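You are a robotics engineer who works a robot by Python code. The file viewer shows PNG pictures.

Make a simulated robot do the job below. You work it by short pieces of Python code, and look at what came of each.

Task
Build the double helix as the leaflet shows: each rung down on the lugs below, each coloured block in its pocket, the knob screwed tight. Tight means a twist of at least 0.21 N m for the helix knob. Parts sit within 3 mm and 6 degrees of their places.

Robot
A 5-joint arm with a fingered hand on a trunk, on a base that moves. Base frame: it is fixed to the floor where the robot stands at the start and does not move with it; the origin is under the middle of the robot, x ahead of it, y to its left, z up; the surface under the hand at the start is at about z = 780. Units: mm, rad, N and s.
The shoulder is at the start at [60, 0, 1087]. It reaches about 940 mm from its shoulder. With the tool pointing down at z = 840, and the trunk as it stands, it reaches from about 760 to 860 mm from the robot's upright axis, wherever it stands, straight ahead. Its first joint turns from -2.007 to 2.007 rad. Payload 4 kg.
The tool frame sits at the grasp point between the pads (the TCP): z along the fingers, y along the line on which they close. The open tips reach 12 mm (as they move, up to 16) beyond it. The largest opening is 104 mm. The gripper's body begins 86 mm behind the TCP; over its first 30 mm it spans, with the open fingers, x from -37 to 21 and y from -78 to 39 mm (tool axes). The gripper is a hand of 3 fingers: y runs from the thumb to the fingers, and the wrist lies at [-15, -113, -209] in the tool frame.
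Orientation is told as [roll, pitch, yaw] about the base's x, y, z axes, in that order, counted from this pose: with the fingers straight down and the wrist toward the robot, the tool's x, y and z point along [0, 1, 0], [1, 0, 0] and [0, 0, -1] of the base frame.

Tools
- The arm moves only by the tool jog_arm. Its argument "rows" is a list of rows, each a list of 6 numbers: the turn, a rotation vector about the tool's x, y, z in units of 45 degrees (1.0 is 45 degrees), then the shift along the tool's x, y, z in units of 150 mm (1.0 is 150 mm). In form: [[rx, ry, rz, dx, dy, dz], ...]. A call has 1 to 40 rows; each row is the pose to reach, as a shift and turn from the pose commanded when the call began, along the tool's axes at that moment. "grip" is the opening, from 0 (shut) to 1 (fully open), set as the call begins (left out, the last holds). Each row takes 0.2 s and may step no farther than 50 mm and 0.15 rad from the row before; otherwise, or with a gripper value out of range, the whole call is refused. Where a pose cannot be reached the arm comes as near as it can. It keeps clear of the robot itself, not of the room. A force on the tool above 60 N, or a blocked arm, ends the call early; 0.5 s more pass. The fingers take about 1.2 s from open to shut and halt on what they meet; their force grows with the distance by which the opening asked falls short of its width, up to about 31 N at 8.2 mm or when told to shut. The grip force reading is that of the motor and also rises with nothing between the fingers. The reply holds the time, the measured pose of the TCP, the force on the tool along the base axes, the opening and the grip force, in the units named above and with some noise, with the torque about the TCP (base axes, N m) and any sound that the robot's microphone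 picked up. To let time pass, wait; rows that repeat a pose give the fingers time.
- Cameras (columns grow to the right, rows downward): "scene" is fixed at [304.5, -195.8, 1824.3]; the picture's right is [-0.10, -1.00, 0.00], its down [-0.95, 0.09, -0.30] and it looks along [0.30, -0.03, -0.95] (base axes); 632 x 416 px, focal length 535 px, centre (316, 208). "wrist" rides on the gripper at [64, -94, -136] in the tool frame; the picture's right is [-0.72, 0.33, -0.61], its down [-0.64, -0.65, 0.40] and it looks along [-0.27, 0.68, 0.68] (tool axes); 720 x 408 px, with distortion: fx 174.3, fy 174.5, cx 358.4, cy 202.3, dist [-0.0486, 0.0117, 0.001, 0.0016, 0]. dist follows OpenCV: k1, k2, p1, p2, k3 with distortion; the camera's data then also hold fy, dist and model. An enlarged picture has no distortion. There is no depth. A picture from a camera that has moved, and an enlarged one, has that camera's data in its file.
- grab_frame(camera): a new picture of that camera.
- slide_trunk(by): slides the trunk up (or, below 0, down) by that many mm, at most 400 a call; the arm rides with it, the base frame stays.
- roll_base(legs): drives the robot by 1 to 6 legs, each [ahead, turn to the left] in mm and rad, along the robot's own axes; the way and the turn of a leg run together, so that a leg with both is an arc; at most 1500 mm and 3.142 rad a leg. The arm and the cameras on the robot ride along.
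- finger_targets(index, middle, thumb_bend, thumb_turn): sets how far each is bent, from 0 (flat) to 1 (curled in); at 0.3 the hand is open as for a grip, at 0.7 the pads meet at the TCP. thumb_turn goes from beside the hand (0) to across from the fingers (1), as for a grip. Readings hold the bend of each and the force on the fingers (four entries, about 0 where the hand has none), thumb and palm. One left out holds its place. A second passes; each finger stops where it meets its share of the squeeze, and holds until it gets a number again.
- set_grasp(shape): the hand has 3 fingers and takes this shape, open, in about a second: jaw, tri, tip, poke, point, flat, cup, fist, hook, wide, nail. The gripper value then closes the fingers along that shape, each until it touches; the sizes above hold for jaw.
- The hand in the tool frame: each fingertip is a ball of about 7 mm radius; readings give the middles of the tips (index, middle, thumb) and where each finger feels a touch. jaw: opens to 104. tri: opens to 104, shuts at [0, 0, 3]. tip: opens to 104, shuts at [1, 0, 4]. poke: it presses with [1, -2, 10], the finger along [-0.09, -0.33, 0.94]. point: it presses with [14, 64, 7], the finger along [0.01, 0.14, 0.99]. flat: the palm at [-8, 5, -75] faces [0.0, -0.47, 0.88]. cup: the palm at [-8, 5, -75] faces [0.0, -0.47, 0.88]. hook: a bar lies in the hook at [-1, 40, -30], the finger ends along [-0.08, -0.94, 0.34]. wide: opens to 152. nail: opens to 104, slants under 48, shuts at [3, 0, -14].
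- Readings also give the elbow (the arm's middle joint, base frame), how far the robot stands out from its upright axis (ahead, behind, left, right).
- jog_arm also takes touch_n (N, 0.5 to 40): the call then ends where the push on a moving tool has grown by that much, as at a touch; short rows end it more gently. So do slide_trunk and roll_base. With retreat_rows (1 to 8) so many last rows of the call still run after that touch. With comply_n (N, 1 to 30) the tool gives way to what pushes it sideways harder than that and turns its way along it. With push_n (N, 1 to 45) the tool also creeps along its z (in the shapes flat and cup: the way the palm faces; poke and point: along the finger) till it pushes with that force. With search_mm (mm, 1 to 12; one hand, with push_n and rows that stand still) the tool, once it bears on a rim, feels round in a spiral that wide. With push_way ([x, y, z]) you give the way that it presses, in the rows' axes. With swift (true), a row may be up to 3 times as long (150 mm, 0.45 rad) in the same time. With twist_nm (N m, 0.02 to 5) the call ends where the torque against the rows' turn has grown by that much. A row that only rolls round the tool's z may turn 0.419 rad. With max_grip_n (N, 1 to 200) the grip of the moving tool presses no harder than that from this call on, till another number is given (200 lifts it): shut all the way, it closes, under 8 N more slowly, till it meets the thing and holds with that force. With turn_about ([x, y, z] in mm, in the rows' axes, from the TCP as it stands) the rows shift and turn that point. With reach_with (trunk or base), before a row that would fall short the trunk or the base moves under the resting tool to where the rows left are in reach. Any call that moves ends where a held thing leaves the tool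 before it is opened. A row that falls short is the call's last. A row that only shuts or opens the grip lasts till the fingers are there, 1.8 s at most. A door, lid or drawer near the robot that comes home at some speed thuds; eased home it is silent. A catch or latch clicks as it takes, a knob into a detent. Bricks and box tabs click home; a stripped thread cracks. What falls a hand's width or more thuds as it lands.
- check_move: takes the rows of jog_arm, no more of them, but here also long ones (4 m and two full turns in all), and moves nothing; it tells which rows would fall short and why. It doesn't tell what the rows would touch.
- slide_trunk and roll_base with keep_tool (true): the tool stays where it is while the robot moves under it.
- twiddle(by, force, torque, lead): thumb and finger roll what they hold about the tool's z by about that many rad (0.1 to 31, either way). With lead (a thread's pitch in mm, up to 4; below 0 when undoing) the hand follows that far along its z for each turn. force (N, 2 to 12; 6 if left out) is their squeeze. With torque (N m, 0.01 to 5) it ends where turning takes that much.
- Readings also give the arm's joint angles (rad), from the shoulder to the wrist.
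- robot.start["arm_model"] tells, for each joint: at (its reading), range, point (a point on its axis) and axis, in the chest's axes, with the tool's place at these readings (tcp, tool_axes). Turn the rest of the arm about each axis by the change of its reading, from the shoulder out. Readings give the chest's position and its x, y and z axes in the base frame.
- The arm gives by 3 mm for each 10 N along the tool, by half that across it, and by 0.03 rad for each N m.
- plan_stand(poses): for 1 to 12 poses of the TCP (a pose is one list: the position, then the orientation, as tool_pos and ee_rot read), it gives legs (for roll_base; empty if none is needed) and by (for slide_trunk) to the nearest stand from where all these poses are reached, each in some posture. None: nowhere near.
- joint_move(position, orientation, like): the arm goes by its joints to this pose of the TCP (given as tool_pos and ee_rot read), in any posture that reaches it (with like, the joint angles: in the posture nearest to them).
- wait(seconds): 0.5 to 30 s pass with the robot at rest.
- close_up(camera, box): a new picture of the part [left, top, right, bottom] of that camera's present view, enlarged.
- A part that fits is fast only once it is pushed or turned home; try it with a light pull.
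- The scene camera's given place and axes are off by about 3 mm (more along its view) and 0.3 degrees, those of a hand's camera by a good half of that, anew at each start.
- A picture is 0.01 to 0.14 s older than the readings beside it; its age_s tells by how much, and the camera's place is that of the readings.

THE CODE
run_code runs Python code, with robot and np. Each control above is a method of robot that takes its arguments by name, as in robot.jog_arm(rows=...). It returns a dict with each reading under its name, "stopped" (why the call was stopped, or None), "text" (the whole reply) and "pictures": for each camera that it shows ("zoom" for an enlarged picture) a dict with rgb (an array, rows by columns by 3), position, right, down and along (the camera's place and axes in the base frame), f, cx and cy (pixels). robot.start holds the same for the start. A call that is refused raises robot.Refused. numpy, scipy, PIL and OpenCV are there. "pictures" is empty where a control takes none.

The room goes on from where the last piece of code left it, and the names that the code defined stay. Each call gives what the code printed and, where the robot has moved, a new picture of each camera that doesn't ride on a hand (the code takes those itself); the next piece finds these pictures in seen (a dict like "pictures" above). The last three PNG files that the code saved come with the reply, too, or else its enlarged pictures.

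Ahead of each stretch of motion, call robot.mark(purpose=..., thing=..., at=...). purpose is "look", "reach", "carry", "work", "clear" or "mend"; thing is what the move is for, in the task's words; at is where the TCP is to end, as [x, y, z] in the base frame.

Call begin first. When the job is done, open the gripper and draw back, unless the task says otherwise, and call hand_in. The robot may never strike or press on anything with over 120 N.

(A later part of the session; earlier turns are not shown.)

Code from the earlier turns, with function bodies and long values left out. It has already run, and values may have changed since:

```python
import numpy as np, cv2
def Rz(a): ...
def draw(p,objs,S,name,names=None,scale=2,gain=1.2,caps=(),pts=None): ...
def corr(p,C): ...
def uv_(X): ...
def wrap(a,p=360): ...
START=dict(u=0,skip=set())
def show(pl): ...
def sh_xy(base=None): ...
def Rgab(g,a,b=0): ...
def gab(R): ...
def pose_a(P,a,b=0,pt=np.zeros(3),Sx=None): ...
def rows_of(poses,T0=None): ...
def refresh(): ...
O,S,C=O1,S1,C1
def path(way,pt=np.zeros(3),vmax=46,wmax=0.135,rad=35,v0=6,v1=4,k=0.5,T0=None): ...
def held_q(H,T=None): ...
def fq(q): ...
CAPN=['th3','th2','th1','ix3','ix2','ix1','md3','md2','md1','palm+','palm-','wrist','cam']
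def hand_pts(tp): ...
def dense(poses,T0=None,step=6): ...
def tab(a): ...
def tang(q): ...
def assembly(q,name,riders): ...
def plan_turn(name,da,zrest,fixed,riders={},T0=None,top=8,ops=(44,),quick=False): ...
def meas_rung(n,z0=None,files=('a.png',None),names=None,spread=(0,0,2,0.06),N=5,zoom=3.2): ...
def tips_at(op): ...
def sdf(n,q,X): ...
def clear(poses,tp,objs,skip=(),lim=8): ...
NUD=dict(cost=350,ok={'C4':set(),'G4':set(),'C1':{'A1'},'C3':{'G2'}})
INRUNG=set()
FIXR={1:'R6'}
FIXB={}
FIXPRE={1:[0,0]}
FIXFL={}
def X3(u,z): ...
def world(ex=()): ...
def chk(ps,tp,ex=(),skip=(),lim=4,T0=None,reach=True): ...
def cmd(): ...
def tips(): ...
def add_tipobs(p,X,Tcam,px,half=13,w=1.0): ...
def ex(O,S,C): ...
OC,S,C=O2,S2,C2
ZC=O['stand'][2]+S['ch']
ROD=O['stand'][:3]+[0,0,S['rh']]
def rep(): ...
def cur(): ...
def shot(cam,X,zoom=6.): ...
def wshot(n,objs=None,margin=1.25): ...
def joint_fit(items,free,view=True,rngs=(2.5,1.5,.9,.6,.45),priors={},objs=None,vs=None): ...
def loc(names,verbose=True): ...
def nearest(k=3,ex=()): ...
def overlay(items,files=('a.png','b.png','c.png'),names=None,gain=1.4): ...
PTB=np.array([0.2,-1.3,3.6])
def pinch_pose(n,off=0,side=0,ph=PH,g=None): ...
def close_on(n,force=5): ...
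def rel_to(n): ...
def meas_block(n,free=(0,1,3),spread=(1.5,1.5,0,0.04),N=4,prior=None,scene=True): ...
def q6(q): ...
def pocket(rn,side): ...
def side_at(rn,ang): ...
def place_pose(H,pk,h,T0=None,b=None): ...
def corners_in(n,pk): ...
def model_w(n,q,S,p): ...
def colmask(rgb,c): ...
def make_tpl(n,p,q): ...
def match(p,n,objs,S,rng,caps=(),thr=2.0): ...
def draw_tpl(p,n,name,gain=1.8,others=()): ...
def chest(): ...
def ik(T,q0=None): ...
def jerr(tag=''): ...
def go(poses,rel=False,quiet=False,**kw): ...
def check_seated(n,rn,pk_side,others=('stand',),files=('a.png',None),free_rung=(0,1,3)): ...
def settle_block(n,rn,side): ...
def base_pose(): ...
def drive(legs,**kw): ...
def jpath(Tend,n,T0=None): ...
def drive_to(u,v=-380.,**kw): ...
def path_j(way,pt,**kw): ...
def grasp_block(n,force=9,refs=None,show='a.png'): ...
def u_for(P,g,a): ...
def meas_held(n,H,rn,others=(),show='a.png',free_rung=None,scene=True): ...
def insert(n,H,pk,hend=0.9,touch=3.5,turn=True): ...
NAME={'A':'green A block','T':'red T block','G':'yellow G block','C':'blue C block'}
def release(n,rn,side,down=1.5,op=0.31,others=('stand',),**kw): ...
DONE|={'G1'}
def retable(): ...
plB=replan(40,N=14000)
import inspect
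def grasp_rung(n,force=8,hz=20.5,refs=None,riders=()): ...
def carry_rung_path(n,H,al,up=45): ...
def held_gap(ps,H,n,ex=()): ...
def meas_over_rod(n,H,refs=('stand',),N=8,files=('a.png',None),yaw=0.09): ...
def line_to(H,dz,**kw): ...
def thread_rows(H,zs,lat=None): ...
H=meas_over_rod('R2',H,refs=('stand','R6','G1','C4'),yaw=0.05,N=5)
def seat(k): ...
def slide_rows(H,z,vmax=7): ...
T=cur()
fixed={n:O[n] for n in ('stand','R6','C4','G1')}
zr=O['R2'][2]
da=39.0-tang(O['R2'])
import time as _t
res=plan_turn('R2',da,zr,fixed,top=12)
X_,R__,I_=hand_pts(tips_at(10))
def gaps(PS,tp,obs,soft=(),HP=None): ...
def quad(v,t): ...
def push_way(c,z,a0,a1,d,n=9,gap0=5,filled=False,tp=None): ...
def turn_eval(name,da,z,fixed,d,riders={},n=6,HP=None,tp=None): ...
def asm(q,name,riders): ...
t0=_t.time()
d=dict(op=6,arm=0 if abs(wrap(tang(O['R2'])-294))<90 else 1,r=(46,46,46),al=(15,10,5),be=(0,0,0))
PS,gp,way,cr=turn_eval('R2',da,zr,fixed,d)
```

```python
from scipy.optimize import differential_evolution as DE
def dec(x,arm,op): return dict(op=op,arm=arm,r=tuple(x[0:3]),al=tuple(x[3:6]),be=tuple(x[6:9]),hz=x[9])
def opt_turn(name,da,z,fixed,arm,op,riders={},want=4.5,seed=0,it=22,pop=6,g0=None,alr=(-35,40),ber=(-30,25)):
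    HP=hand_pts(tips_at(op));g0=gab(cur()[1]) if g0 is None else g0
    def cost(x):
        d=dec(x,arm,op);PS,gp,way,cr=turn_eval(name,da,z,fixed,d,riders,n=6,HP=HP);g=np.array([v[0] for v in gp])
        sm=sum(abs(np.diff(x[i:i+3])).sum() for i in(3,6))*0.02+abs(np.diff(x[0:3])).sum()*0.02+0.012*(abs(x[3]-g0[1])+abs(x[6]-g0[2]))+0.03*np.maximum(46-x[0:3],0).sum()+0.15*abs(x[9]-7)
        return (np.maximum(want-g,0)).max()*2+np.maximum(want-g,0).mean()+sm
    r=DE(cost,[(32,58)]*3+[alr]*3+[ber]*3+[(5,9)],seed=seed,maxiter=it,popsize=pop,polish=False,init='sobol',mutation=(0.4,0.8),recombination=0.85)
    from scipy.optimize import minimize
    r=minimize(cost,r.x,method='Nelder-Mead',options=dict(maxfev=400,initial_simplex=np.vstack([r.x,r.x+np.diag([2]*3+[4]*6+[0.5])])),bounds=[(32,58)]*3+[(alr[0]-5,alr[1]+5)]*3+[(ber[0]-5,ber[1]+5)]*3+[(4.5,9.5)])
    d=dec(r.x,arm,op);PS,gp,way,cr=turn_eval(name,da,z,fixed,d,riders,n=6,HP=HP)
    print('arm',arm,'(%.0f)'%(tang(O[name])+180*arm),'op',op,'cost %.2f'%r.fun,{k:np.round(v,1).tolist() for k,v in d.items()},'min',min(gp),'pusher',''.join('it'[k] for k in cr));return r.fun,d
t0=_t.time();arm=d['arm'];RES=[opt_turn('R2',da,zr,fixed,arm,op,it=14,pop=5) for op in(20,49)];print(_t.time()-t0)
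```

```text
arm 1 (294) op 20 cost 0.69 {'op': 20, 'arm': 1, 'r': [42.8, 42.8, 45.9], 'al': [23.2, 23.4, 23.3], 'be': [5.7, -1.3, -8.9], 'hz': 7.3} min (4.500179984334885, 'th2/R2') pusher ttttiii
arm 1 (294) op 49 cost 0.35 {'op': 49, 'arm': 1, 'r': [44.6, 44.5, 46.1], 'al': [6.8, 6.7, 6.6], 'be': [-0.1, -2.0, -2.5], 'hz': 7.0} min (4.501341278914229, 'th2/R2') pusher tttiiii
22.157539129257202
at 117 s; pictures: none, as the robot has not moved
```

```python
def push_way(c,z,a0,a1,d,n=9,gap0=5,filled=False,tp=None):
    sg=np.sign(a1-a0);tp=tips_at(d['op']) if tp is None else tp;mid=tp[[0,2]].mean(0);way=[];aa=[];cr=[];who=d['who']
    for t,gp in [(0,gap0)]+[(t,0) for t in np.linspace(0,1,n)]:
        a=a0+(a1-a0)*t;r,al,be=[quad(d[k],t) for k in('r','al','be')];e=Rz(tab(a))@[1,0,0];nr=-sg*(Rz(tab(a))@[0,1,0])
        P=np.r_[c[:2],z]+r*e+25*nr
        for it in range(2):
            R=pose_a(P,al,be,mid)[1];D=(tp[[0,2]]-mid)@R.T;hz=d.get('hz',7)-D[who,2].min();zt=hz+D[:,2]
            need=np.where(zt<16,13.4+np.sqrt(np.maximum(49-np.maximum(zt-10.1,0)**2,0)),-99)
            if filled: need=np.where(zt<24,np.maximum(need,17),-99)
            k=who[np.argmax((need-D@nr)[who])];P=np.r_[c[:2],z+hz]+(r-(D[who]@e).mean())*e+(need[k]-D[k]@nr+gp)*nr
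        way.append((P,al,be));aa.append(a);cr.append((k,(P+D[k]-c[:3])@e))
    return way,aa,mid,cr
def gaps(PS,tp,obs,soft=(),HP=None,who=(0,1)):
    X,R_,I=HP or hand_pts(tp);near=np.min([np.linalg.norm(X-tp[2*k],axis=1) for k in who],0)<13;out=[]
    for j,(p,R) in enumerate(PS):
        W=p+X@R.T;ob=obs[j] if isinstance(obs,list) else obs;m=(99,'')
        for n,q in list(ob.items())+[('room',None)]:
            d=sdf(n,q if q is None else np.array(q,float),W)-R_
            if n in soft: d=np.where(near,np.where(d<-1.2,d,99),d+1.5)
            k=d.argmin()
            if d[k]<m[0]: m=(round(float(d[k]),2),CAPN[I[k]]+'/'+n)
        out.append(m)
    return out
def turn_eval(name,da,z,fixed,d,riders={},n=6,HP=None,tp=None):
    c=O['stand'];a0=tang(O[name])+180*d['arm'];way,aa,mid,cr=push_way(c,z,a0,a0+da,d,n,filled=bool(riders),tp=tp)
    PS=[pose_a(w[0],w[1],w[2],mid) for w in way]
    ob=[{**fixed,**asm(np.r_[c[:2],z,O[name][3]+np.radians(a-a0)],name,riders)} for a in aa]
    return PS,gaps(PS,tips_at(d['op']) if tp is None else tp,ob,soft=(name,)+tuple(riders),HP=HP,who=d['who']),way,cr
def opt_turn(name,da,z,fixed,arm,op,who,riders={},want=4.5,seed=0,it=12,pop=5,g0=None,alr=(-35,40),ber=(-30,25)):
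    HP=hand_pts(tips_at(op));g0=gab(cur()[1]) if g0 is None else g0
    dec=lambda x:dict(op=op,arm=arm,who=list(who),r=tuple(x[0:3]),al=tuple(x[3:6]),be=tuple(x[6:9]),hz=x[9])
    def cost(x):
        PS,gp,way,cr=turn_eval(name,da,z,fixed,dec(x),riders,n=6,HP=HP);g=np.array([v[0] for v in gp]);rc=np.array([v[1] for v in cr])
        sm=sum(abs(np.diff(x[i:i+3])).sum() for i in(3,6))*0.02+abs(np.diff(x[0:3])).sum()*0.02+0.012*(abs(x[3]-g0[1])+abs(x[6]-g0[2]))+0.15*abs(x[9]-7)
        sm+=0.03*np.maximum(42-rc,0).mean()+0.04*max(45-rc[-1],0)+0.5*np.maximum(27-rc,0).max()+0.5*np.maximum(rc-62,0).max()
        return (np.maximum(want-g,0)).max()*2+np.maximum(want-g,0).mean()+sm
    r=DE(cost,[(30,60)]*3+[alr]*3+[ber]*3+[(5,9)],seed=seed,maxiter=it,popsize=pop,polish=False,init='sobol',mutation=(0.4,0.8),recombination=0.85)
    r=minimize(cost,r.x,method='Nelder-Mead',options=dict(maxfev=400,initial_simplex=np.vstack([r.x,r.x+np.diag([2]*3+[4]*6+[0.4])])),bounds=[(28,63)]*3+[(alr[0]-5,alr[1]+5)]*3+[(ber[0]-5,ber[1]+5)]*3+[(4.5,9.5)])
    d=dec(r.x);PS,gp,way,cr=turn_eval(name,da,z,fixed,d,riders,n=13,HP=HP)
    print('(%.0f)'%(tang(O[name])+180*arm),'cost %.2f'%r.fun,{k:np.round(v,1).tolist() for k,v in d.items()},'min',min(gp),'pusher',' '.join('it'[k]+'%.0f'%q for k,q in cr[1::2]));return r.fun,d
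from scipy.optimize import minimize
t0=_t.time();RES=[opt_turn('R2',da,zr,fixed,1,op,who) for op,who in((10,(0,1)),(20,(0,1)),(49,(0,)),(28,(0,)))];print(_t.time()-t0)
```

```text
(294) cost 0.88 {'op': 10, 'arm': 1, 'who': [0, 1], 'r': [61.4, 60.8, 52.7], 'al': [-15.7, -15.7, -15.6], 'be': [-18.2, -20.7, -20.7], 'hz': 7.0} min (4.5, 'th3/R2') pusher i49 i51 i52 i53 i53 i53 i52
(294) cost 0.88 {'op': 20, 'arm': 1, 'who': [0, 1], 'r': [55.6, 55.6, 47.9], 'al': [-23.5, -23.5, -23.6], 'be': [-13.9, -13.9, -13.9], 'hz': 7.0} min (4.5, 'ix2/R2') pusher i39 i41 i44 i46 i48 i49 i50
(294) cost 0.54 {'op': 49, 'arm': 1, 'who': [0], 'r': [45.0, 45.0, 45.0], 'al': [9.1, 9.1, 9.1], 'be': [-1.5, -19.2, -19.2], 'hz': 7.1} min (4.5, 'ix2/R2') pusher i45 i45 i45 i45 i45 i45 i45
(294) cost 0.46 {'op': 28, 'arm': 1, 'who': [0], 'r': [53.2, 53.2, 53.2], 'al': [20.7, 20.7, 20.7], 'be': [-18.3, -18.3, -23.4], 'hz': 7.9} min (4.5, 'ix2/R2') pusher i53 i53 i53 i53 i53 i53 i53
40.9782030582428
at 117 s; pictures: none, as the robot has not moved
```

```python
def bez(Q,t):
    Q=np.array(Q,float);n=len(Q)-1
    from math import comb
    return sum(comb(n,i)*((1-t)**(n-i)*t**i)[:,None]*Q[i] for i in range(n+1))
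def opt_move(w1,pt,tp,obs,T0=None,want=5.0,nc=2,seed=0,N=18,init=None,span=45,it=8,extra=None,verbose=True,soft=(),who=(0,1)):
    """smooth way of the tool point pt from T0 to w1=(P,a,b) that keeps `want` mm from obs (as far as the ends allow)"""
    T0=T0 or cur();g=gab(T0[1]);s=np.r_[T0[0]+T0[1]@pt,g[1],g[2]];e=np.r_[w1[0],w1[1],w1[2]];HP=hand_pts(tp)
    t=np.linspace(0,1,N);lin=np.array([s+(e-s)*(i+1)/(nc+1) for i in range(nc)])
    def poses(x,t=t): D=bez(np.vstack([s,lin+x.reshape(nc,5),e]),t);return D,[pose_a(d[:3],d[3],d[4],pt) for d in D]
    G=lambda PS:np.array([v[0] for v in gaps(PS,tp,obs,HP=HP,soft=soft,who=who)]) if extra is None else np.minimum([v[0] for v in gaps(PS,tp,obs,HP=HP,soft=soft,who=who)],extra(PS))
    D,PS=poses(np.zeros(nc*5));g0,g1=G([PS[0],PS[-1]])
    def cost(x):
        D,PS=poses(x);g=G(PS);ds=np.linalg.norm(np.diff(D*[1,1,1,1.5,1.5],axis=0),axis=1);L=np.r_[0,np.cumsum(ds)]
        w=np.minimum(want,np.minimum(g0+0.25*L,g1+0.25*(L[-1]-L)));v=np.maximum(w-g,0)
        return L[-1]+60*v.max()+40*v.mean()+0.5*ds.max()
    b=np.array([span]*3+[18,18]);x0=np.zeros(nc*5) if init is None else np.ravel(init)
    if cost(x0)>np.linalg.norm((e-s)*[1,1,1,1.5,1.5])*1.04+1 and it:
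        x0=DE(cost,[(-v,v) for v in np.tile(b,nc)],x0=x0,seed=seed,maxiter=it,popsize=4,polish=False,init='sobol',mutation=(0.4,0.8),recombination=0.85).x
    r=minimize(cost,x0,method='Nelder-Mead',options=dict(maxfev=450,initial_simplex=np.vstack([x0,x0+np.diag(np.tile(b/5,nc))])))
    D,PS=poses(r.x,np.linspace(0,1,41));gp=gaps(PS,tp,obs,HP=HP,soft=soft,who=who)
    if verbose: print('length %.0f (straight %.0f) cost %.0f'%(np.linalg.norm(np.diff(D[:,:3],axis=0),axis=1).sum(),np.linalg.norm((e-s)[:3]),r.fun),'ends',g0,g1,'min inside',min(gp[3:-3]),'' if extra is None else 'held %.1f'%min(extra(PS)[3:-3]),'ctl',r.x.round(0).tolist())
    return [(d[:3],d[3],d[4]) for d in D[2::2]]
d=RES[2][1];tp=tips()
way,aa,mid,cr=push_way(O['stand'],zr,tang(O['R2'])+180,tang(O['R2'])+180+da,d,n=13,tp=tp)
t0=_t.time();wA=opt_move(way[0],mid,tp,{**fixed,'R2':O['R2']});print(_t.time()-t0)
for w in wA[::2]: print((uv_(w[0])-uv_(ROD)).round(1),round(w[0][2]-zr,1),round(w[1],1),round(w[2],1))
```

```text
length 89 (straight 79) cost 98 ends 2.98 5.69 min inside (4.93, 'ix3/R2')  ctl [-7.0, -19.0, 12.0, 1.0, 6.0, -6.0, 8.0, 31.0, 6.0, 10.0]
14.567878484725952
[ 3.1 -3.3] 21.2 20.8 0.7
[11.2 -9.9] 23.6 20.1 2.2
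[ 17.2 -16.8] 26.0 19.6 3.4
[ 21.7 -23.9] 27.9 19.0 4.4
[ 25. -31.] 29.1 18.4 5.0
[ 27.7 -38. ] 29.1 17.6 5.1
[ 30.2 -44.6] 27.8 16.5 4.8
[ 32.8 -50.8] 24.6 15.0 3.9
[ 36.2 -56.4] 19.4 13.1 2.3
[ 40.6 -61.2] 11.7 10.6 -0.0
at 117 s; pictures: none, as the robot has not moved
```

```python
def turn_rows(wA,way,mid,vpush=5):
    A=path(wA,pt=mid,rad=50,vmax=14,v0=5,v1=4)
    B=path(way[1:],pt=mid,rad=50,vmax=vpush,v0=4,v1=1.5,k=0.25,T0=A[-1]);return A,B
A,B=turn_rows(wA,way,mid);print(len(A),len(B))
print(robot.check_move(rows=rows_of(A+B))['text'].split('\n')[0])
robot.mark(purpose='work',thing='rung 2',at=list(map(float,B[-1][0])))
r=go(A+B,rel=0.5,touch_n=3)
O['R2'][3]+=np.radians(da);O['R2'][2]=seat(2)+1
refresh();loc(['stand','R6','G1'])
_=meas_rung('R2',names=['R2','R6'],files=('a.png','b.png'))
```

```text
13 33
Traceback (most recent call last):
  File "code95", line 5, in <module>
    print(robot.check_move(rows=rows_of(A+B))['text'].split('\n')[0])
          ~~~~~~~~~~~~~~~~^^^^^^^^^^^^^^^^^^^
Refused: the rows must be a list of 1 to 40 entries
at 117 s; pictures: none, as the robot has not moved
```

```python
print(robot.check_move(rows=rows_of(A))['text'].split('\n')[0],robot.check_move(rows=rows_of(B))['text'].split('\n')[0])
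robot.mark(purpose='work',thing='rung 2',at=list(map(float,B[-1][0])))
r=go(A,rel=0.5,touch_n=3)
if not r['stopped']:
    r=go(B,rel=0.3,touch_n=3)
    O['R2'][3]+=np.radians(da);O['R2'][2]=seat(2)+1
refresh();loc(['stand','R6','G1'])
_=meas_rung('R2',names=['R2','R6'],files=('a.png','b.png'))
```

```text
every row is in reach every row is in reach
13 rows t 121.0 pos [518.7   5.1 848.7] gab [ 3.2  9.  -1.6] F [0.1, 0.6, 0.0] T [0.01, 0.04, 0.02] open 49.2 grip 0.2 stop None | err [-0.56 -1.01 -0.33] []
33 rows t 127.9 pos [528.9  64.1 837.9] gab [ 12.8   9.1 -19.3] F [0.1, -0.2, -1.0] T [0.0, 0.02, 0.05] open 49.2 grip 0.1 stop None | err [-1.48 -1.16 -1.71] []
view [-0.09 -0.48  0.68  0.42  0.66  0.33] tool shift [0.51 0.74 0.4 ] {'standw': (9, 18), 'R6w': (15, 34)}
R2 off rod [ 0.47 -0.07] above collar 27.77 angle 37.1 (206, 281, 0.096)
at 128 s; pictures: scene, a.png, b.png
```

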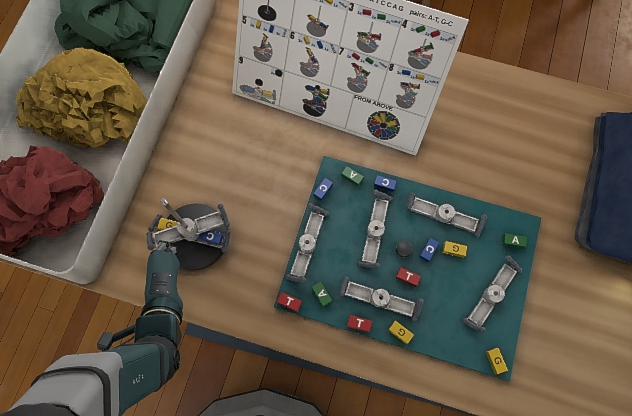

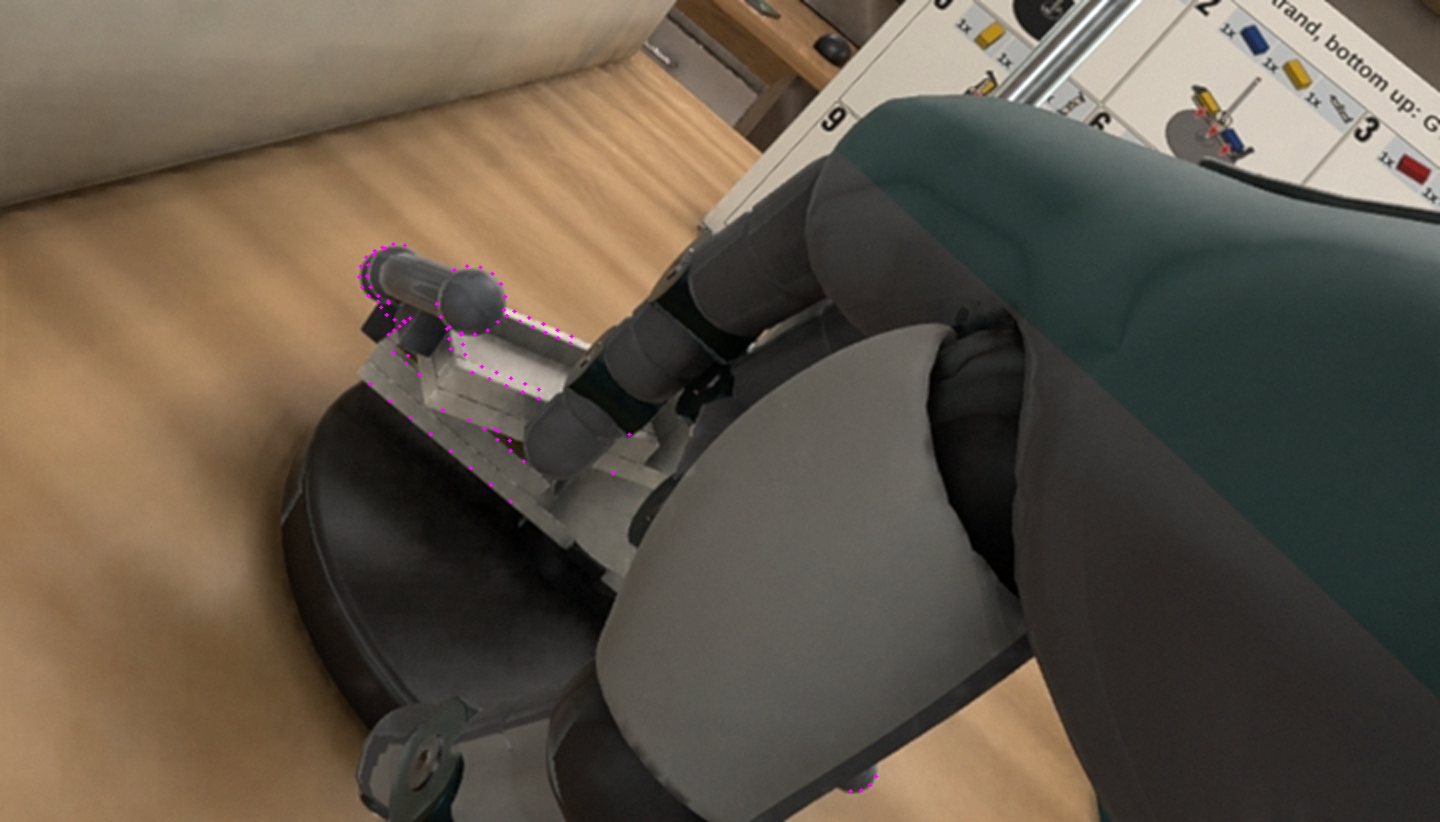

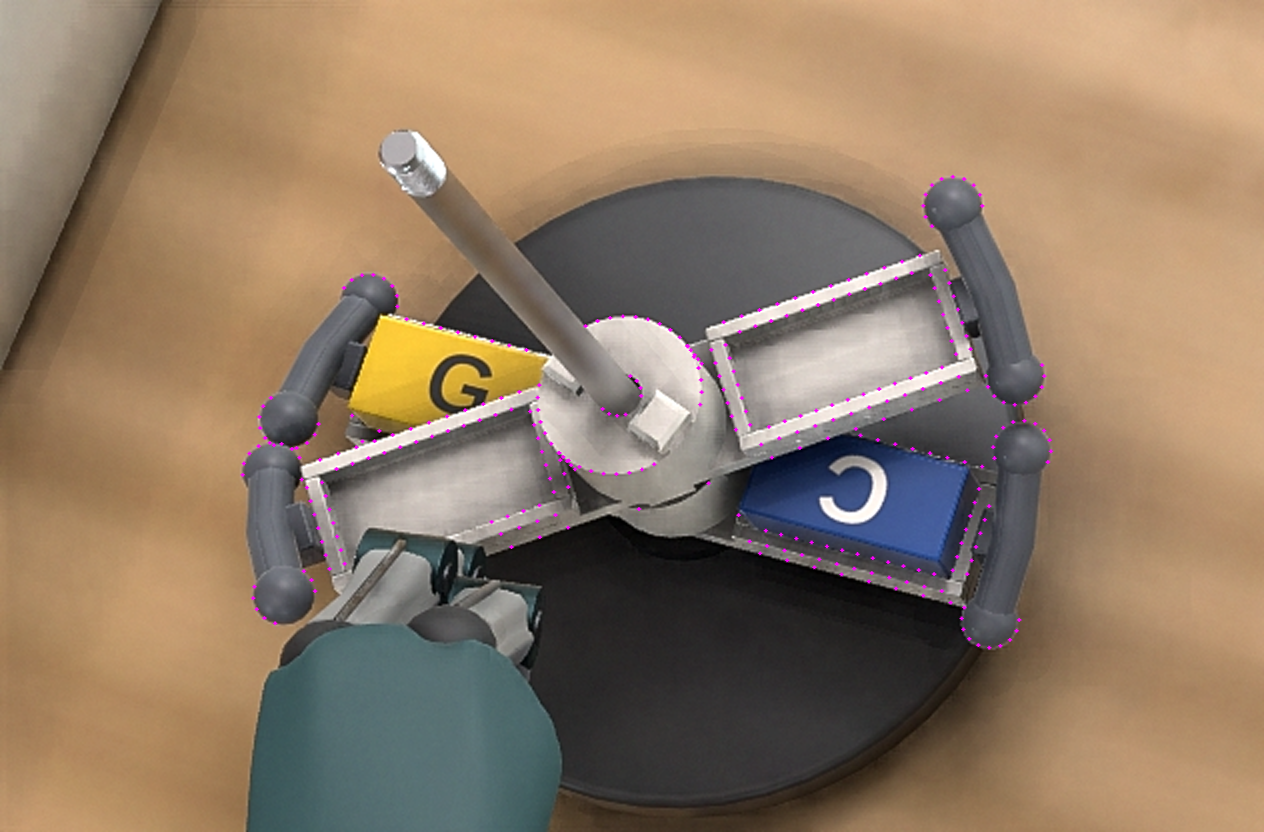

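```python
def seat(k): return ZC+27.9*(k-1)
DONE|={'R2'};FIXR[2]='R2'
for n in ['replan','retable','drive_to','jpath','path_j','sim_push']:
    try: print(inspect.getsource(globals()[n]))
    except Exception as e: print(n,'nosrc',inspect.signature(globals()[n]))
print(FIXR,FIXB,FIXPRE,FIXFL,INRUNG,START,NUD)
print(type(plB));print(plB)
```

```text
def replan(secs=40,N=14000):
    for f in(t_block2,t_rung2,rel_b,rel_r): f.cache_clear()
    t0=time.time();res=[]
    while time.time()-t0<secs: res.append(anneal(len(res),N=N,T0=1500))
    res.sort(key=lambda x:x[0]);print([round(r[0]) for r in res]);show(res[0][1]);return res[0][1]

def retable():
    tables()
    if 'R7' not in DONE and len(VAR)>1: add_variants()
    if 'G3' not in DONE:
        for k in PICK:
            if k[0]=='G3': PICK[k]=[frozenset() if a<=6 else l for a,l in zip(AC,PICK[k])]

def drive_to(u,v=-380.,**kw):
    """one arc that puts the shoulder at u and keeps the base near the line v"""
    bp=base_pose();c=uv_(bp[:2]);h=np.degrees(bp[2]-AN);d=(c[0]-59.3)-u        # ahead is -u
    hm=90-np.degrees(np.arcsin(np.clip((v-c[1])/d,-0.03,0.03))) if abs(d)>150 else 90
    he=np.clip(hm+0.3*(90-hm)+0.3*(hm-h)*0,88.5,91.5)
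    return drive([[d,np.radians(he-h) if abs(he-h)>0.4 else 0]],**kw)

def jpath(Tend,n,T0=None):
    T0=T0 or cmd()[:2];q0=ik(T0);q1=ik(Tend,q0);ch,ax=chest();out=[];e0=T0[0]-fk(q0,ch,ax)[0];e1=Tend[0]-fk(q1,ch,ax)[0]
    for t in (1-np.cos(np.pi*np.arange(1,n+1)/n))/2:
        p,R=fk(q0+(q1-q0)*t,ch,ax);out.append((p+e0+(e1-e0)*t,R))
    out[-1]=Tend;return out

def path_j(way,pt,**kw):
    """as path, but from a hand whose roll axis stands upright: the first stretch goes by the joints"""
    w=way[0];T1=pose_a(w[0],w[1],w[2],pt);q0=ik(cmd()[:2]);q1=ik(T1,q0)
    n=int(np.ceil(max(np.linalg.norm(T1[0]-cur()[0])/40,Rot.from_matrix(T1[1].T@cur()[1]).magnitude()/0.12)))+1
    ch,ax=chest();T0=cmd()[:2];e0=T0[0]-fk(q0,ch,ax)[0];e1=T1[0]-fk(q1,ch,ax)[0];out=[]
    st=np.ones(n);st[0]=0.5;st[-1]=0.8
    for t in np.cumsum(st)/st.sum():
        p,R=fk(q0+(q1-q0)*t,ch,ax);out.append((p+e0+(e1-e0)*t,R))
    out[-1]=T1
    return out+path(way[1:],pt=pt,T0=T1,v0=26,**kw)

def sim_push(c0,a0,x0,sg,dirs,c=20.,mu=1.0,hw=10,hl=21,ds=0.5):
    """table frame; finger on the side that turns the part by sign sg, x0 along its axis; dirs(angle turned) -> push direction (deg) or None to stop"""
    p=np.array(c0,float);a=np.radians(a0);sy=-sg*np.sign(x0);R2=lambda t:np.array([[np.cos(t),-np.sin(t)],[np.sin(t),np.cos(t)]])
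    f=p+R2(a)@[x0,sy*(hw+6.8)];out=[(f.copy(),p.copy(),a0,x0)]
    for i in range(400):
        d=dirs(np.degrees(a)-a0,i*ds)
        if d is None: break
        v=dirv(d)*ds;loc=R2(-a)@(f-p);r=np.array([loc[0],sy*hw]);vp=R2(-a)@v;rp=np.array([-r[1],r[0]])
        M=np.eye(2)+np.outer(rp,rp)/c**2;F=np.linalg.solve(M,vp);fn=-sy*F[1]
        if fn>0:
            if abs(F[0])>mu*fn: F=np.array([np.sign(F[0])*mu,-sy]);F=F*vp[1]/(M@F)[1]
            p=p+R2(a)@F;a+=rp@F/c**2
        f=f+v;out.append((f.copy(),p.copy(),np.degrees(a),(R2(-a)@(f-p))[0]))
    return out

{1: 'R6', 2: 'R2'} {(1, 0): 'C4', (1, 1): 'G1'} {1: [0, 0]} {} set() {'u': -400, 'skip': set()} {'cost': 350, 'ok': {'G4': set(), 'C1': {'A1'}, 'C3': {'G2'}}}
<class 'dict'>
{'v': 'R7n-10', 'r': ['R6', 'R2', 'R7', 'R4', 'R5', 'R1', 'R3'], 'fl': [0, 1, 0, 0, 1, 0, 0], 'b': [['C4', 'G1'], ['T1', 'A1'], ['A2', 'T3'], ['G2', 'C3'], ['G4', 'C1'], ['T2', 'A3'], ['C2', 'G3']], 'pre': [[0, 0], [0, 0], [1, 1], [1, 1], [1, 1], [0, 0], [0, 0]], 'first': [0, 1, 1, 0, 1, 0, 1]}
at 128 s; pictures: none, as the robot has not moved
```

```python
show(plB)
O['R2']=np.r_[O['stand'][:2],O['R2'][2],O['R2'][3]]
P,a,g=pinch_pose('A1',g=-17);print(P,a,g,'shoulder',uv_(sh_xy()))
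print(clear([pose_a(P+[0,0,z],a,0,PTB) for z in(0,10,20,40)],tips_at(28),world(),lim=12))
for side in(0,1):
    pk=pocket('R2',side);print(side,uv_(pk[:3]),[ (aa,round(u_for(pk[:3]+[0,0,12],wrap(tang(pk),180),aa))) for aa in(-15,-10,-6,0,6,12)])
P1,a1,g1=pinch_pose('T1',g=-7);print('T1',[ (aa,round(u_for(P1,g1,aa))) for aa in(-15,-10,-5,0,6,12)])
print('A1',[ (aa,round(u_for(P,g,aa))) for aa in(-15,-10,-5,0,6,12)])
```

```text
(2, 'A1', 1, 'stand') u -200 -> 40  a -0 -> -6  g -17 -> 40  az -17 -> 31
(2, 'T1', 0, 'stand') u 40 -> 180  a -5 -> -4  g -7 -> 40  az -14 -> 34
(3, 'T3', 1, 'mat') u 180 -> 260  a 3 -> 4  g 3 -> -10  az 6 -> -4
(3, 'A2', 0, 'mat') u 260 -> 260  a -12 -> -1  g 7 -> -10  az -8 -> -12
(3, 'R7n-10', 0) u 260 -> 260  a 30 -> 35  g -44 -> 7  az -10 -> 41
(4, 'G2', 0, 'mat') u 260 -> 260  a -3 -> 2  g 3 -> -4  az -0 -> -1
(4, 'C3', 1, 'mat') u 260 -> 260  a 99 -> 7  g -4 -> -4  az 5 -> 5
(4, 'R4', 0) u 260 -> 260  a 30 -> 75  g -33 -> 7  az 1 -> 41
(5, 'C1', 1, 'mat') u 260 -> 260  a 99 -> 6  g 15 -> -1  az 22 -> 7
(5, 'G4', 0, 'mat') u 260 -> 260  a 99 -> 12  g -29 -> -1  az -13 -> 15
(5, 'R5', 1) u 260 -> 60  a 30 -> -49  g -24 -> -7  az 9 -> 27
(6, 'R1', 0) u 60 -> 60  a 30 -> 72  g -29 -> -7  az 5 -> 27
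(6, 'T2', 0, 'stand') u 60 -> -80  a 10 -> 12  g -6 -> 4  az 7 -> 19
(6, 'A3', 1, 'stand') u -80 -> 40  a 21 -> 15  g -42 -> 4  az -16 -> 22
(7, 'R3', 0) u 40 -> 40  a 30 -> -87  g -41 -> -9  az -8 -> 25
(7, 'G3', 1, 'stand') u 40 -> 40  a 1 -> -12  g -21 -> 40  az -19 -> 24
(7, 'C2', 0, 'stand') u 40 -> 40  a -3 -> -6  g -1 -> 40  az -4 -> 31
6137.99096786965 1120.0 7
[ 686.94 -305.46  801.08] 7.330888497965138 -17.132739467672394 shoulder [ -58.71 -376.88]
{('th3', 'A1'): (3.7, 0), ('ix3', 'A1'): (5.3, 0)}
0 [-216.62  184.67] [(-15, -34), (-10, 39), (-6, 107), (0, 227), (6, 375), (12, 560)]
1 [-282.78  134.64] [(-15, -117), (-10, -50), (-6, 13), (0, 123), (6, 259), (12, 429)]
T1 [(-15, -110), (-10, -33), (-5, 44), (0, 119), (6, 205), (12, 288)]
A1 [(-15, -531), (-10, -413), (-5, -302), (0, -198), (6, -83), (12, 22)]
at 128 s; pictures: none, as the robot has not moved
```

```python
def here(pt=PTB):
    T=cur();X=T[0]+T[1]@pt;return np.r_[uv_(X),X[2]]
def W3(u,v,z): return X3([u,v],z)
print(here())
h=here()
ps=path([(W3(h[0]+22,h[1]-12,h[2]+22),9,-16),(W3(-140,130,880),8,-6),(P+[0,0,75],a,0),(P,a,0)],pt=PTB,rad=[25,120,55],v0=6,v1=4,k=0.5)
cl=chk(ps,tips_at(49),lim=8);cl=chk(ps,tips_at(28),lim=8)
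```

```text
[-264.15   83.93  833.8 ]
17 rows; every row is in reach ; gaps {}
17 rows; every row is in reach ; gaps {('th3', 'A1'): (3.7, 76), ('ix3', 'A1'): (5.3, 75)}
at 128 s; pictures: scene
```

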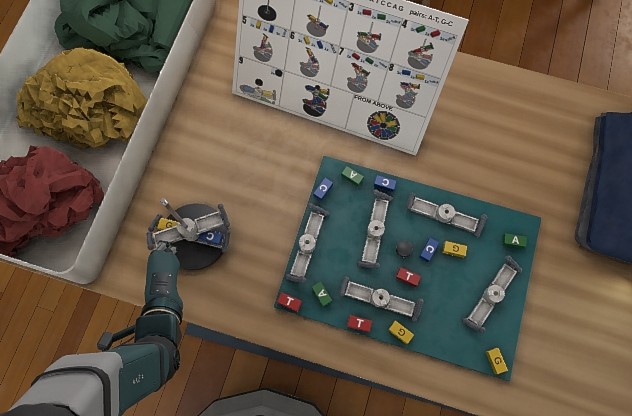

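```python
ps=path([(W3(h[0]+22,h[1]-12,h[2]+22),9,-16),(W3(-140,130,880),8,-6),(P+[0,0,75],a,0),(P,a,0)],pt=PTB,rad=[25,120,55],v0=6,v1=3.5,k=0.42)
robot.mark(purpose='reach',thing=NAME['A'],at=list(map(float,ps[-1][0])))
r=go(ps,grip=0.3)
loc(nearest(3,ex=('A1',)));pp=meas_block('A1');print(rel_to('A1'))
T=cur();draw(corr(pp[0],C),O,S,'a.png',names=['A1'],caps=pp[0]['caps'],pts=T[0]+tips()@T[1].T,gain=1.4)
from PIL import Image
z=shot('scene',O['R2'][:3],6);Image.fromarray(z['rgb']).save('b.png')
```

```text
18 rows t 131.7 pos [ 688.4 -306.4  804.6] gab [-17.1   7.3   0.2] F [0.3, 0.6, 0.8] T [0.0, 0.0, 0.0] open 31.1 grip 0.0 stop None | err [ 0.32 -0.27 -1.59] []
view [ 0.96  0.52 -2.82  0.4  -0.06  1.36] tool shift [ 0.06 -0.04  1.25] {'C1w': (48, 74), 'R3w': (141, 163), 'R4w': (53, 58)}
A1 moved [-0.03 -0.26  0.   -0.36] angle -17.5 (39, 53, 0.043)
[-0.04  1.18 11.85]
at 132 s; pictures: scene, a.png, b.png
```

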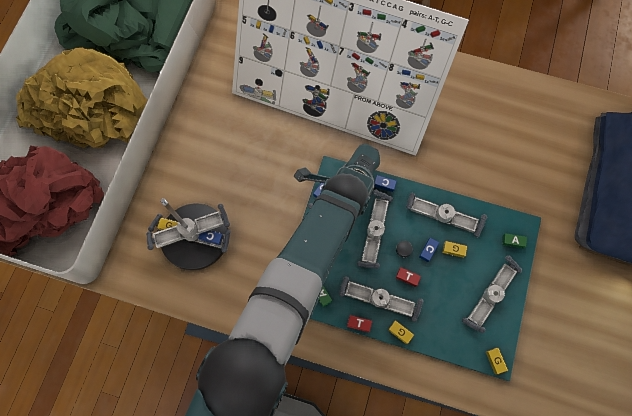

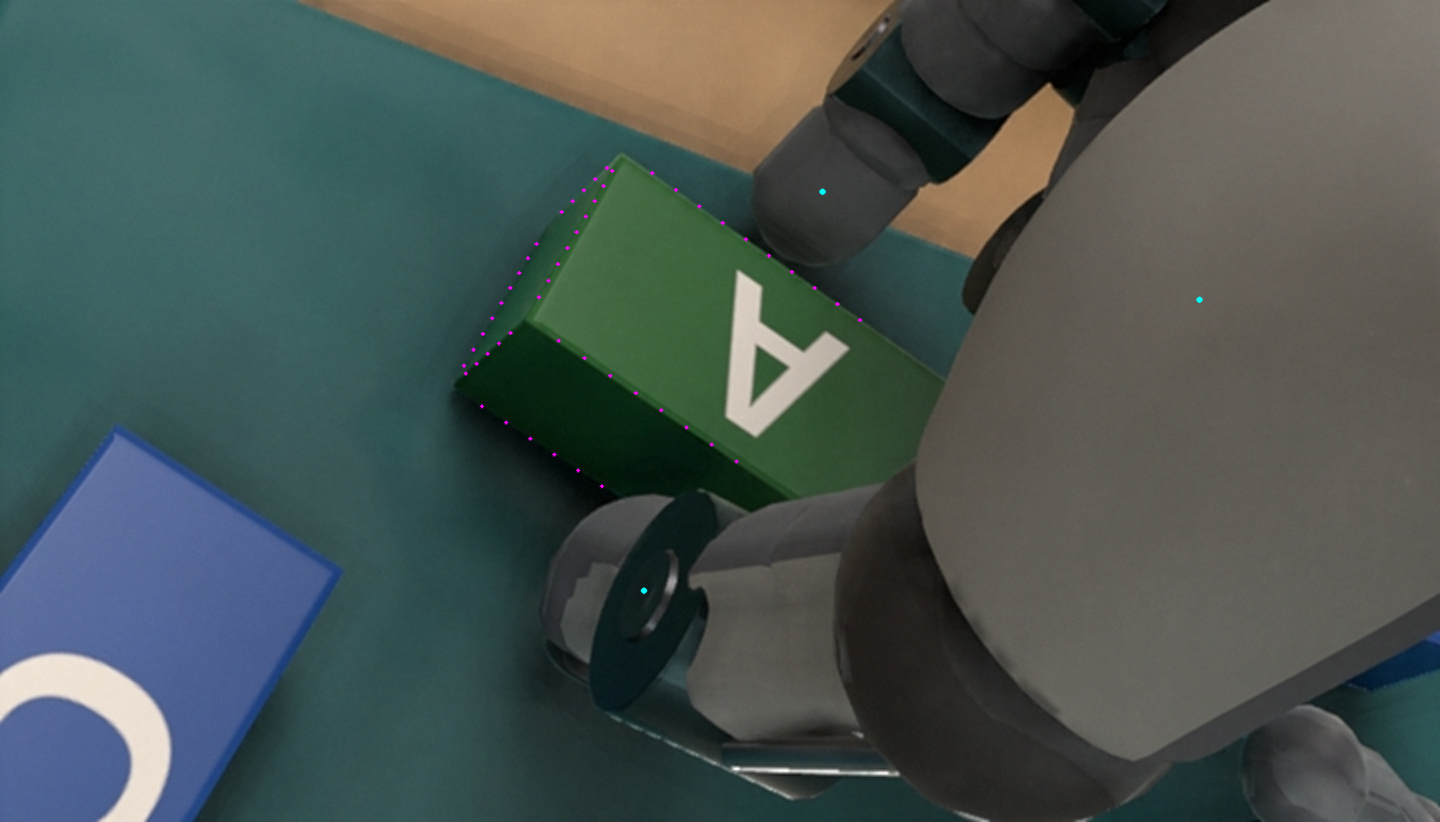

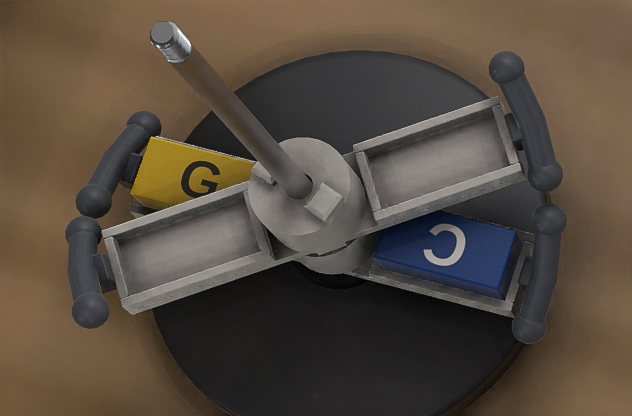

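```python
H=grasp_block('A1',force=9,refs=['C1','R3','R4'])
print(H)
```

```text
1 rows t 132.8 pos [ 689.2 -306.4  804.9] gab [-17.1   7.3   0.2] F [0.2, -0.5, 0.0] T [0.0, 0.03, 0.0] open 16.3 grip 8.9 stop None | err [-0.88  0.1  -1.57] ['mean force: [0.2, 0.03, 0.2]']
view [ 0.17 -0.08 -2.16  1.37  0.56  1.64] tool shift [1.18 0.49 1.63] {'C1w': (63, 74), 'R3w': (142, 165), 'R4w': (50, 59)}
A1 moved [-0.17 -0.22  0.   -0.23] angle -17.7 (25, 44, 0.095)
pinch in block frame [-0.67 -0.52 11.84] tilt [ 0.36 -0.24] {'A1w': (32, 44)} template (154, 42) tips [-0.2  12.98  3.93] [ -0.01 -17.01   2.94]
(array([-2.27, -1.47, 15.1 ]), array([[-0.99, -0.  ,  0.12],
       [-0.  ,  1.  , -0.  ],
       [-0.12, -0.  , -0.99]]))
at 133 s; pictures: scene, a.png
```

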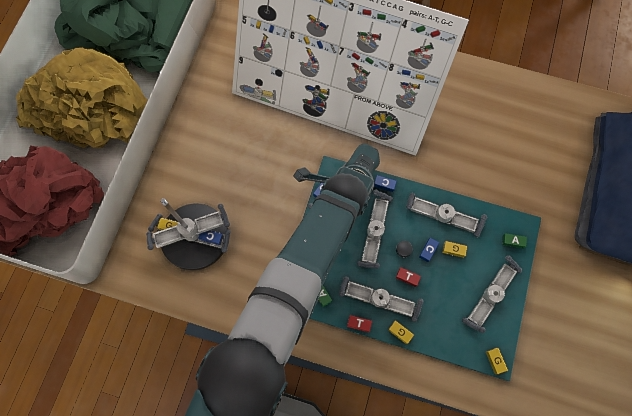

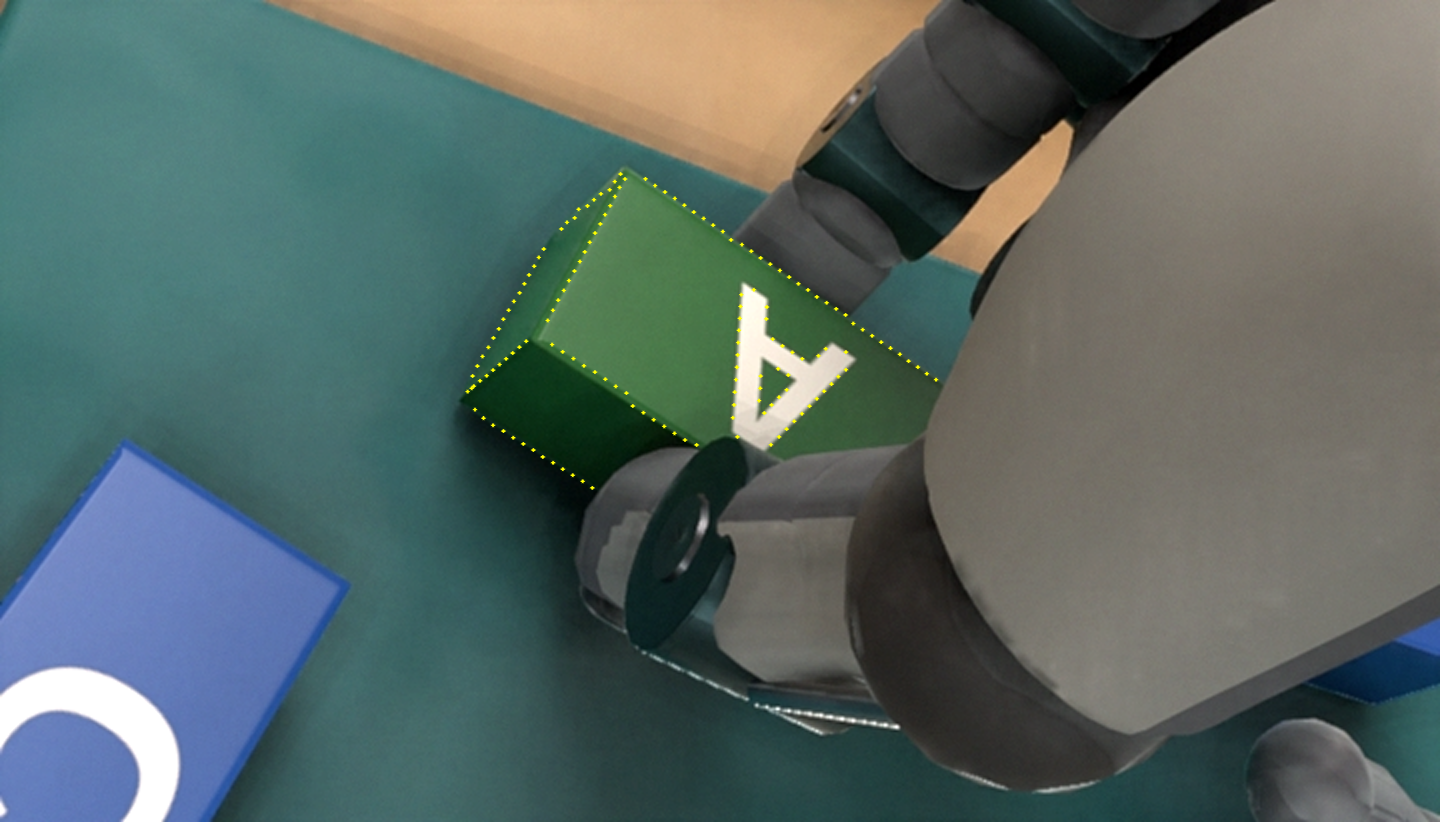

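```python
pk=pocket('R2',side_at('R2',217));s=np.array(O['A1'][:3]);g=gab(cur()[1])
robot.mark(purpose='carry',thing=NAME['A'],at=list(map(float,pk[:3]+[0,0,15])))
uv=uv_(s)
ps=path([(s+[0,0,50],g[1],0),(W3(uv[0]-110,uv[1]-70,865),g[1]-2,0)],pt=H[0],rad=40,v0=5,v1=10)
cl=chk(ps,tips(),ex=('A1',),lim=6)
if not cl or min(v[0] for v in cl.values())>3:
    r=go(ps);r=drive_to(90)
    refresh();O['A1']=held_q(H);print(loc(['R1','R3','R5']) and '')
    w_,qb,gh=place_pose(H,pk,6.1+4.5,b=0);print(w_,fq(qb),gh)
```

```text
8 rows; every row is in reach ; gaps {}
8 rows t 134.9 pos [ 667.4 -178.7  879.4] gab [-5.9  5.3  0.1] F [-0.3, -0.9, 0.7] T [-0.02, 0.02, 0.07] open 14.7 grip 8.6 stop None | err [ 1.9  -0.67 -1.24] []
t 136.3 pos [ 607.3 -320.5  880.1] gab [-6.3  5.4  0.1] F [-0.1, -0.5, -0.4] T [0.02, 0.0, 0.0] open 14.7 grip 9.3 stop None 
 base [ 151.18 -376.23] heading 89.8 odo [-53.0, -141.3, 1.168] shoulder [  92.88 -376.71] tool [ 60.5  305.15] j [1.55, 0.819, 0.0, 1.47, 0.0, 0.202, 0.157] chest z 1086.7 []
view [-0.24  0.62  1.47  0.03 -0.25  1.14] tool shift [ 0.08 -0.2   1.13] {'R1w': (162, 199), 'R3w': (144, 176)}

(array([583.47,  62.49, 852.96]), -1.5440023720132396, 0) [583.47  62.49 852.96 -75.58  -8.09  -2.19] 37.35668996203056
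at 136 s; pictures: scene, 755_zoom.png, 764_zoom.png
```

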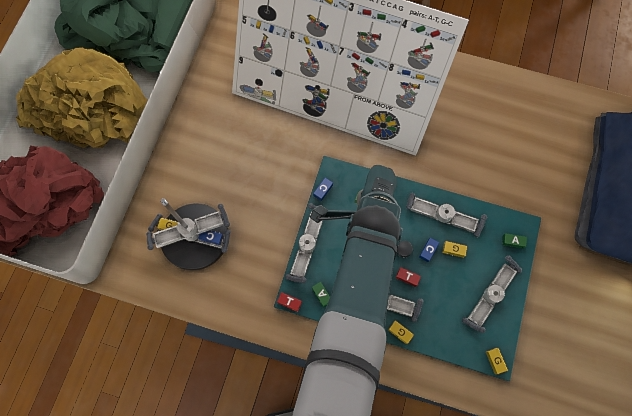

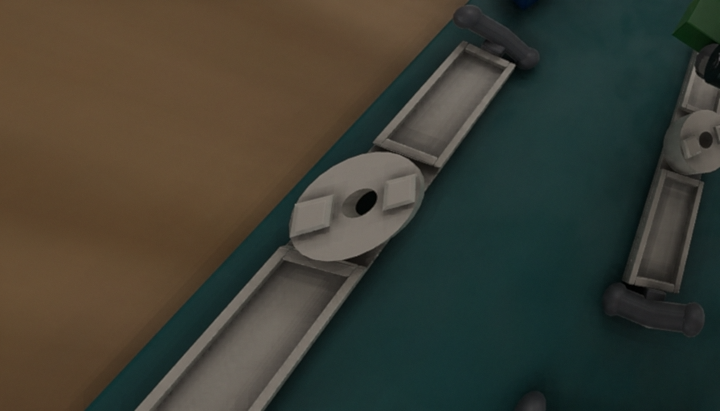

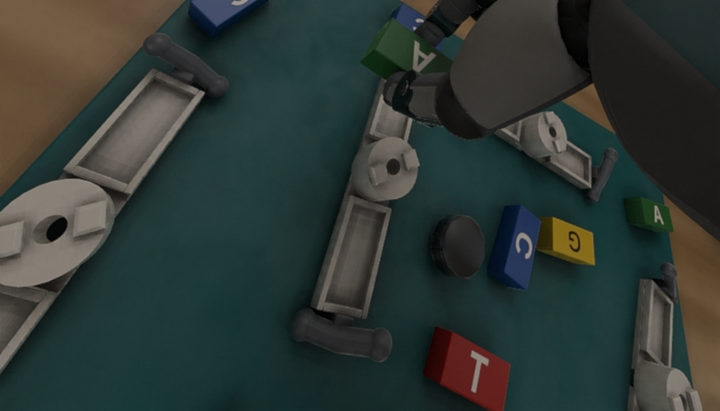

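```python
def block_gap(ps,H,n,ex=(),T0=None,lim=10):
    L=np.array([[x,y,z] for x in(-21,-7,7,21) for y in(-10,10) for z in(0,17)]);out={}
    for j,(p,R) in enumerate(dense(ps,T0)):
        W=p+R@H[0]+L@(R@H[1]).T
        for k,q in world((n,)+tuple(ex)).items():
            if np.linalg.norm(q[:2]-p[:2])<200:
                v=float(sdf(k,np.array(q,float),W).min())
                if v<min(lim,out.get(k,(99,))[0]): out[k]=(round(v,1),j)
    return out
e=uv_(w_[0])
ps=path([(W3(-190,70,895),0,0),(W3(e[0]+12,e[1]-22,892),w_[1],0),(w_[0]+[0,0,14],w_[1],0),w_],pt=H[0],rad=[110,25,10],v0=8,v1=3,k=0.42)
cl=chk(ps,tips(),ex=('A1',),lim=14);print(block_gap(ps,H,'A1'))
```

```text
17 rows; every row is in reach ; gaps {('palm-', 'stand'): (2.9, 61), ('md1', 'stand'): (11.8, 60), ('th3', 'R2'): (13.4, 70), ('ix3', 'R2'): (13.0, 70)}
{'R2': (5.1, 68)}
at 136 s; pictures: scene
```

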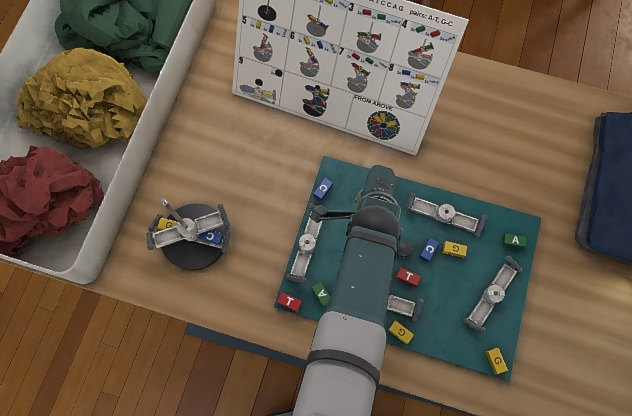

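```python
for hh_ in(30,10.6,1):
    w2,_,_=place_pose(H,pk,hh_,b=0);print(hh_,clear([pose_a(*w2,H[0])],tips(),{'stand':O['stand']},lim=14))
for b_ in(-6,-3,3):
    w2,_,_=place_pose(H,pk,5,b=b_);print('b',b_,w2[1],clear([pose_a(*w2,H[0])],tips(),{'stand':O['stand']},lim=14))
for a_ in(-3,-4.5,-6):
    R=Rgab(37.3,a_);X=pk[:3]+[0,0,8];print('a',a_,round(u_for(X+[0,0,12],37.3,a_)),clear([(X-R@H[0],R)],tips(),{'stand':O['stand']},lim=14))
pk0=pocket('R2',side_at('R2',37))
for a_ in(-7,-5,-2,2):
    R=Rgab(37.3,a_);X=pk0[:3]+[0,0,14];print('far a',a_,round(u_for(X,37.3,a_)),clear([(X-R@PTB,R)],tips(),{'stand':O['stand']},lim=14))
print(robot.start['text'][:200] if 0 else '')
```

```text
30 {('palm-', 'stand'): (4.2, 0)}
10.6 {('palm-', 'stand'): (4.2, 0)}
1 {('palm-', 'stand'): (4.2, 0)}
b -6 -2.524422645795456 {('palm-', 'stand'): (5.8, 0)}
b -3 -1.9935505724197478 {('palm-', 'stand'): (5.0, 0)}
b 3 -1.1634920351942608 {('palm-', 'stand'): (3.4, 0)}
a -3 68 {('palm-', 'stand'): (7.1, 0)}
a -4.5 41 {('palm-', 'stand'): (9.9, 0)}
a -6 15 {('palm-', 'stand'): (12.7, 0)}
far a -7 92 {('palm+', 'stand'): (4.9, 0)}
far a -5 128 {('palm+', 'stand'): (8.3, 0)}
far a -2 187 {('palm+', 'stand'): (13.3, 0)}
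far a 2 276 {}
at 136 s; pictures: none, as the robot has not moved
```

```python
out_=(pk[:3]-O['stand'][:3])*[1,1,0];out_/=np.linalg.norm(out_)
ps=path([(W3(-190,62,895),0,0),(W3(e[0]+2,e[1]-30,892),w_[1],0),(w_[0]+[0,0,15]+out_*4,w_[1],0),w_],pt=H[0],rad=[110,25,10],v0=8,v1=3,k=0.40)
cl=chk(ps,tips(),ex=('A1',),lim=10);print(block_gap(ps,H,'A1'))
if min(v[0] for v in cl.values())>3.8:
    r=go(ps)
    H=meas_held('A1',H,'R2',('stand','R6'),free_rung=(3,));pk=pocket('R2',side_at('R2',217));corners_in('A1',pk)
    z=shot('scene',O['R2'][:3]+[0,0,60],4.5);Image.fromarray(z['rgb']).save('b.png')
```

```text
18 rows; every row is in reach ; gaps {('palm-', 'stand'): (4.2, 71)}
{'R2': (2.9, 69)}
18 rows t 140.4 pos [584.2  66.7 867.6] gab [37.3 -1.4 -0.1] F [-0.7, 0.7, 0.3] T [0.03, 0.01, 0.03] open 14.7 grip 8.5 stop None | err [-0.76  0.03 -0.59] []
view [-0.7 -0.1  2.5 -0.   0.3 -0.7] in-hand change [0.78 0.21 0.21] [1.67 0.24 1.43] {'R2w': (41, 52), 'standw': (10, 34), 'R6w': (35, 85), 'R2s': (83, 135)} {'A1w': (143, 151), 'A1s': (0, 4)} rung moved [0.  0.  0.  0.4]
middle in pocket frame [-1.18 -0.01 12.23] yaw -1.8 x -22.28 19.92 y -10.59 10.58 z [15.  15.5  9.   9.5]
at 140 s; pictures: scene, a.png, b.png
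```

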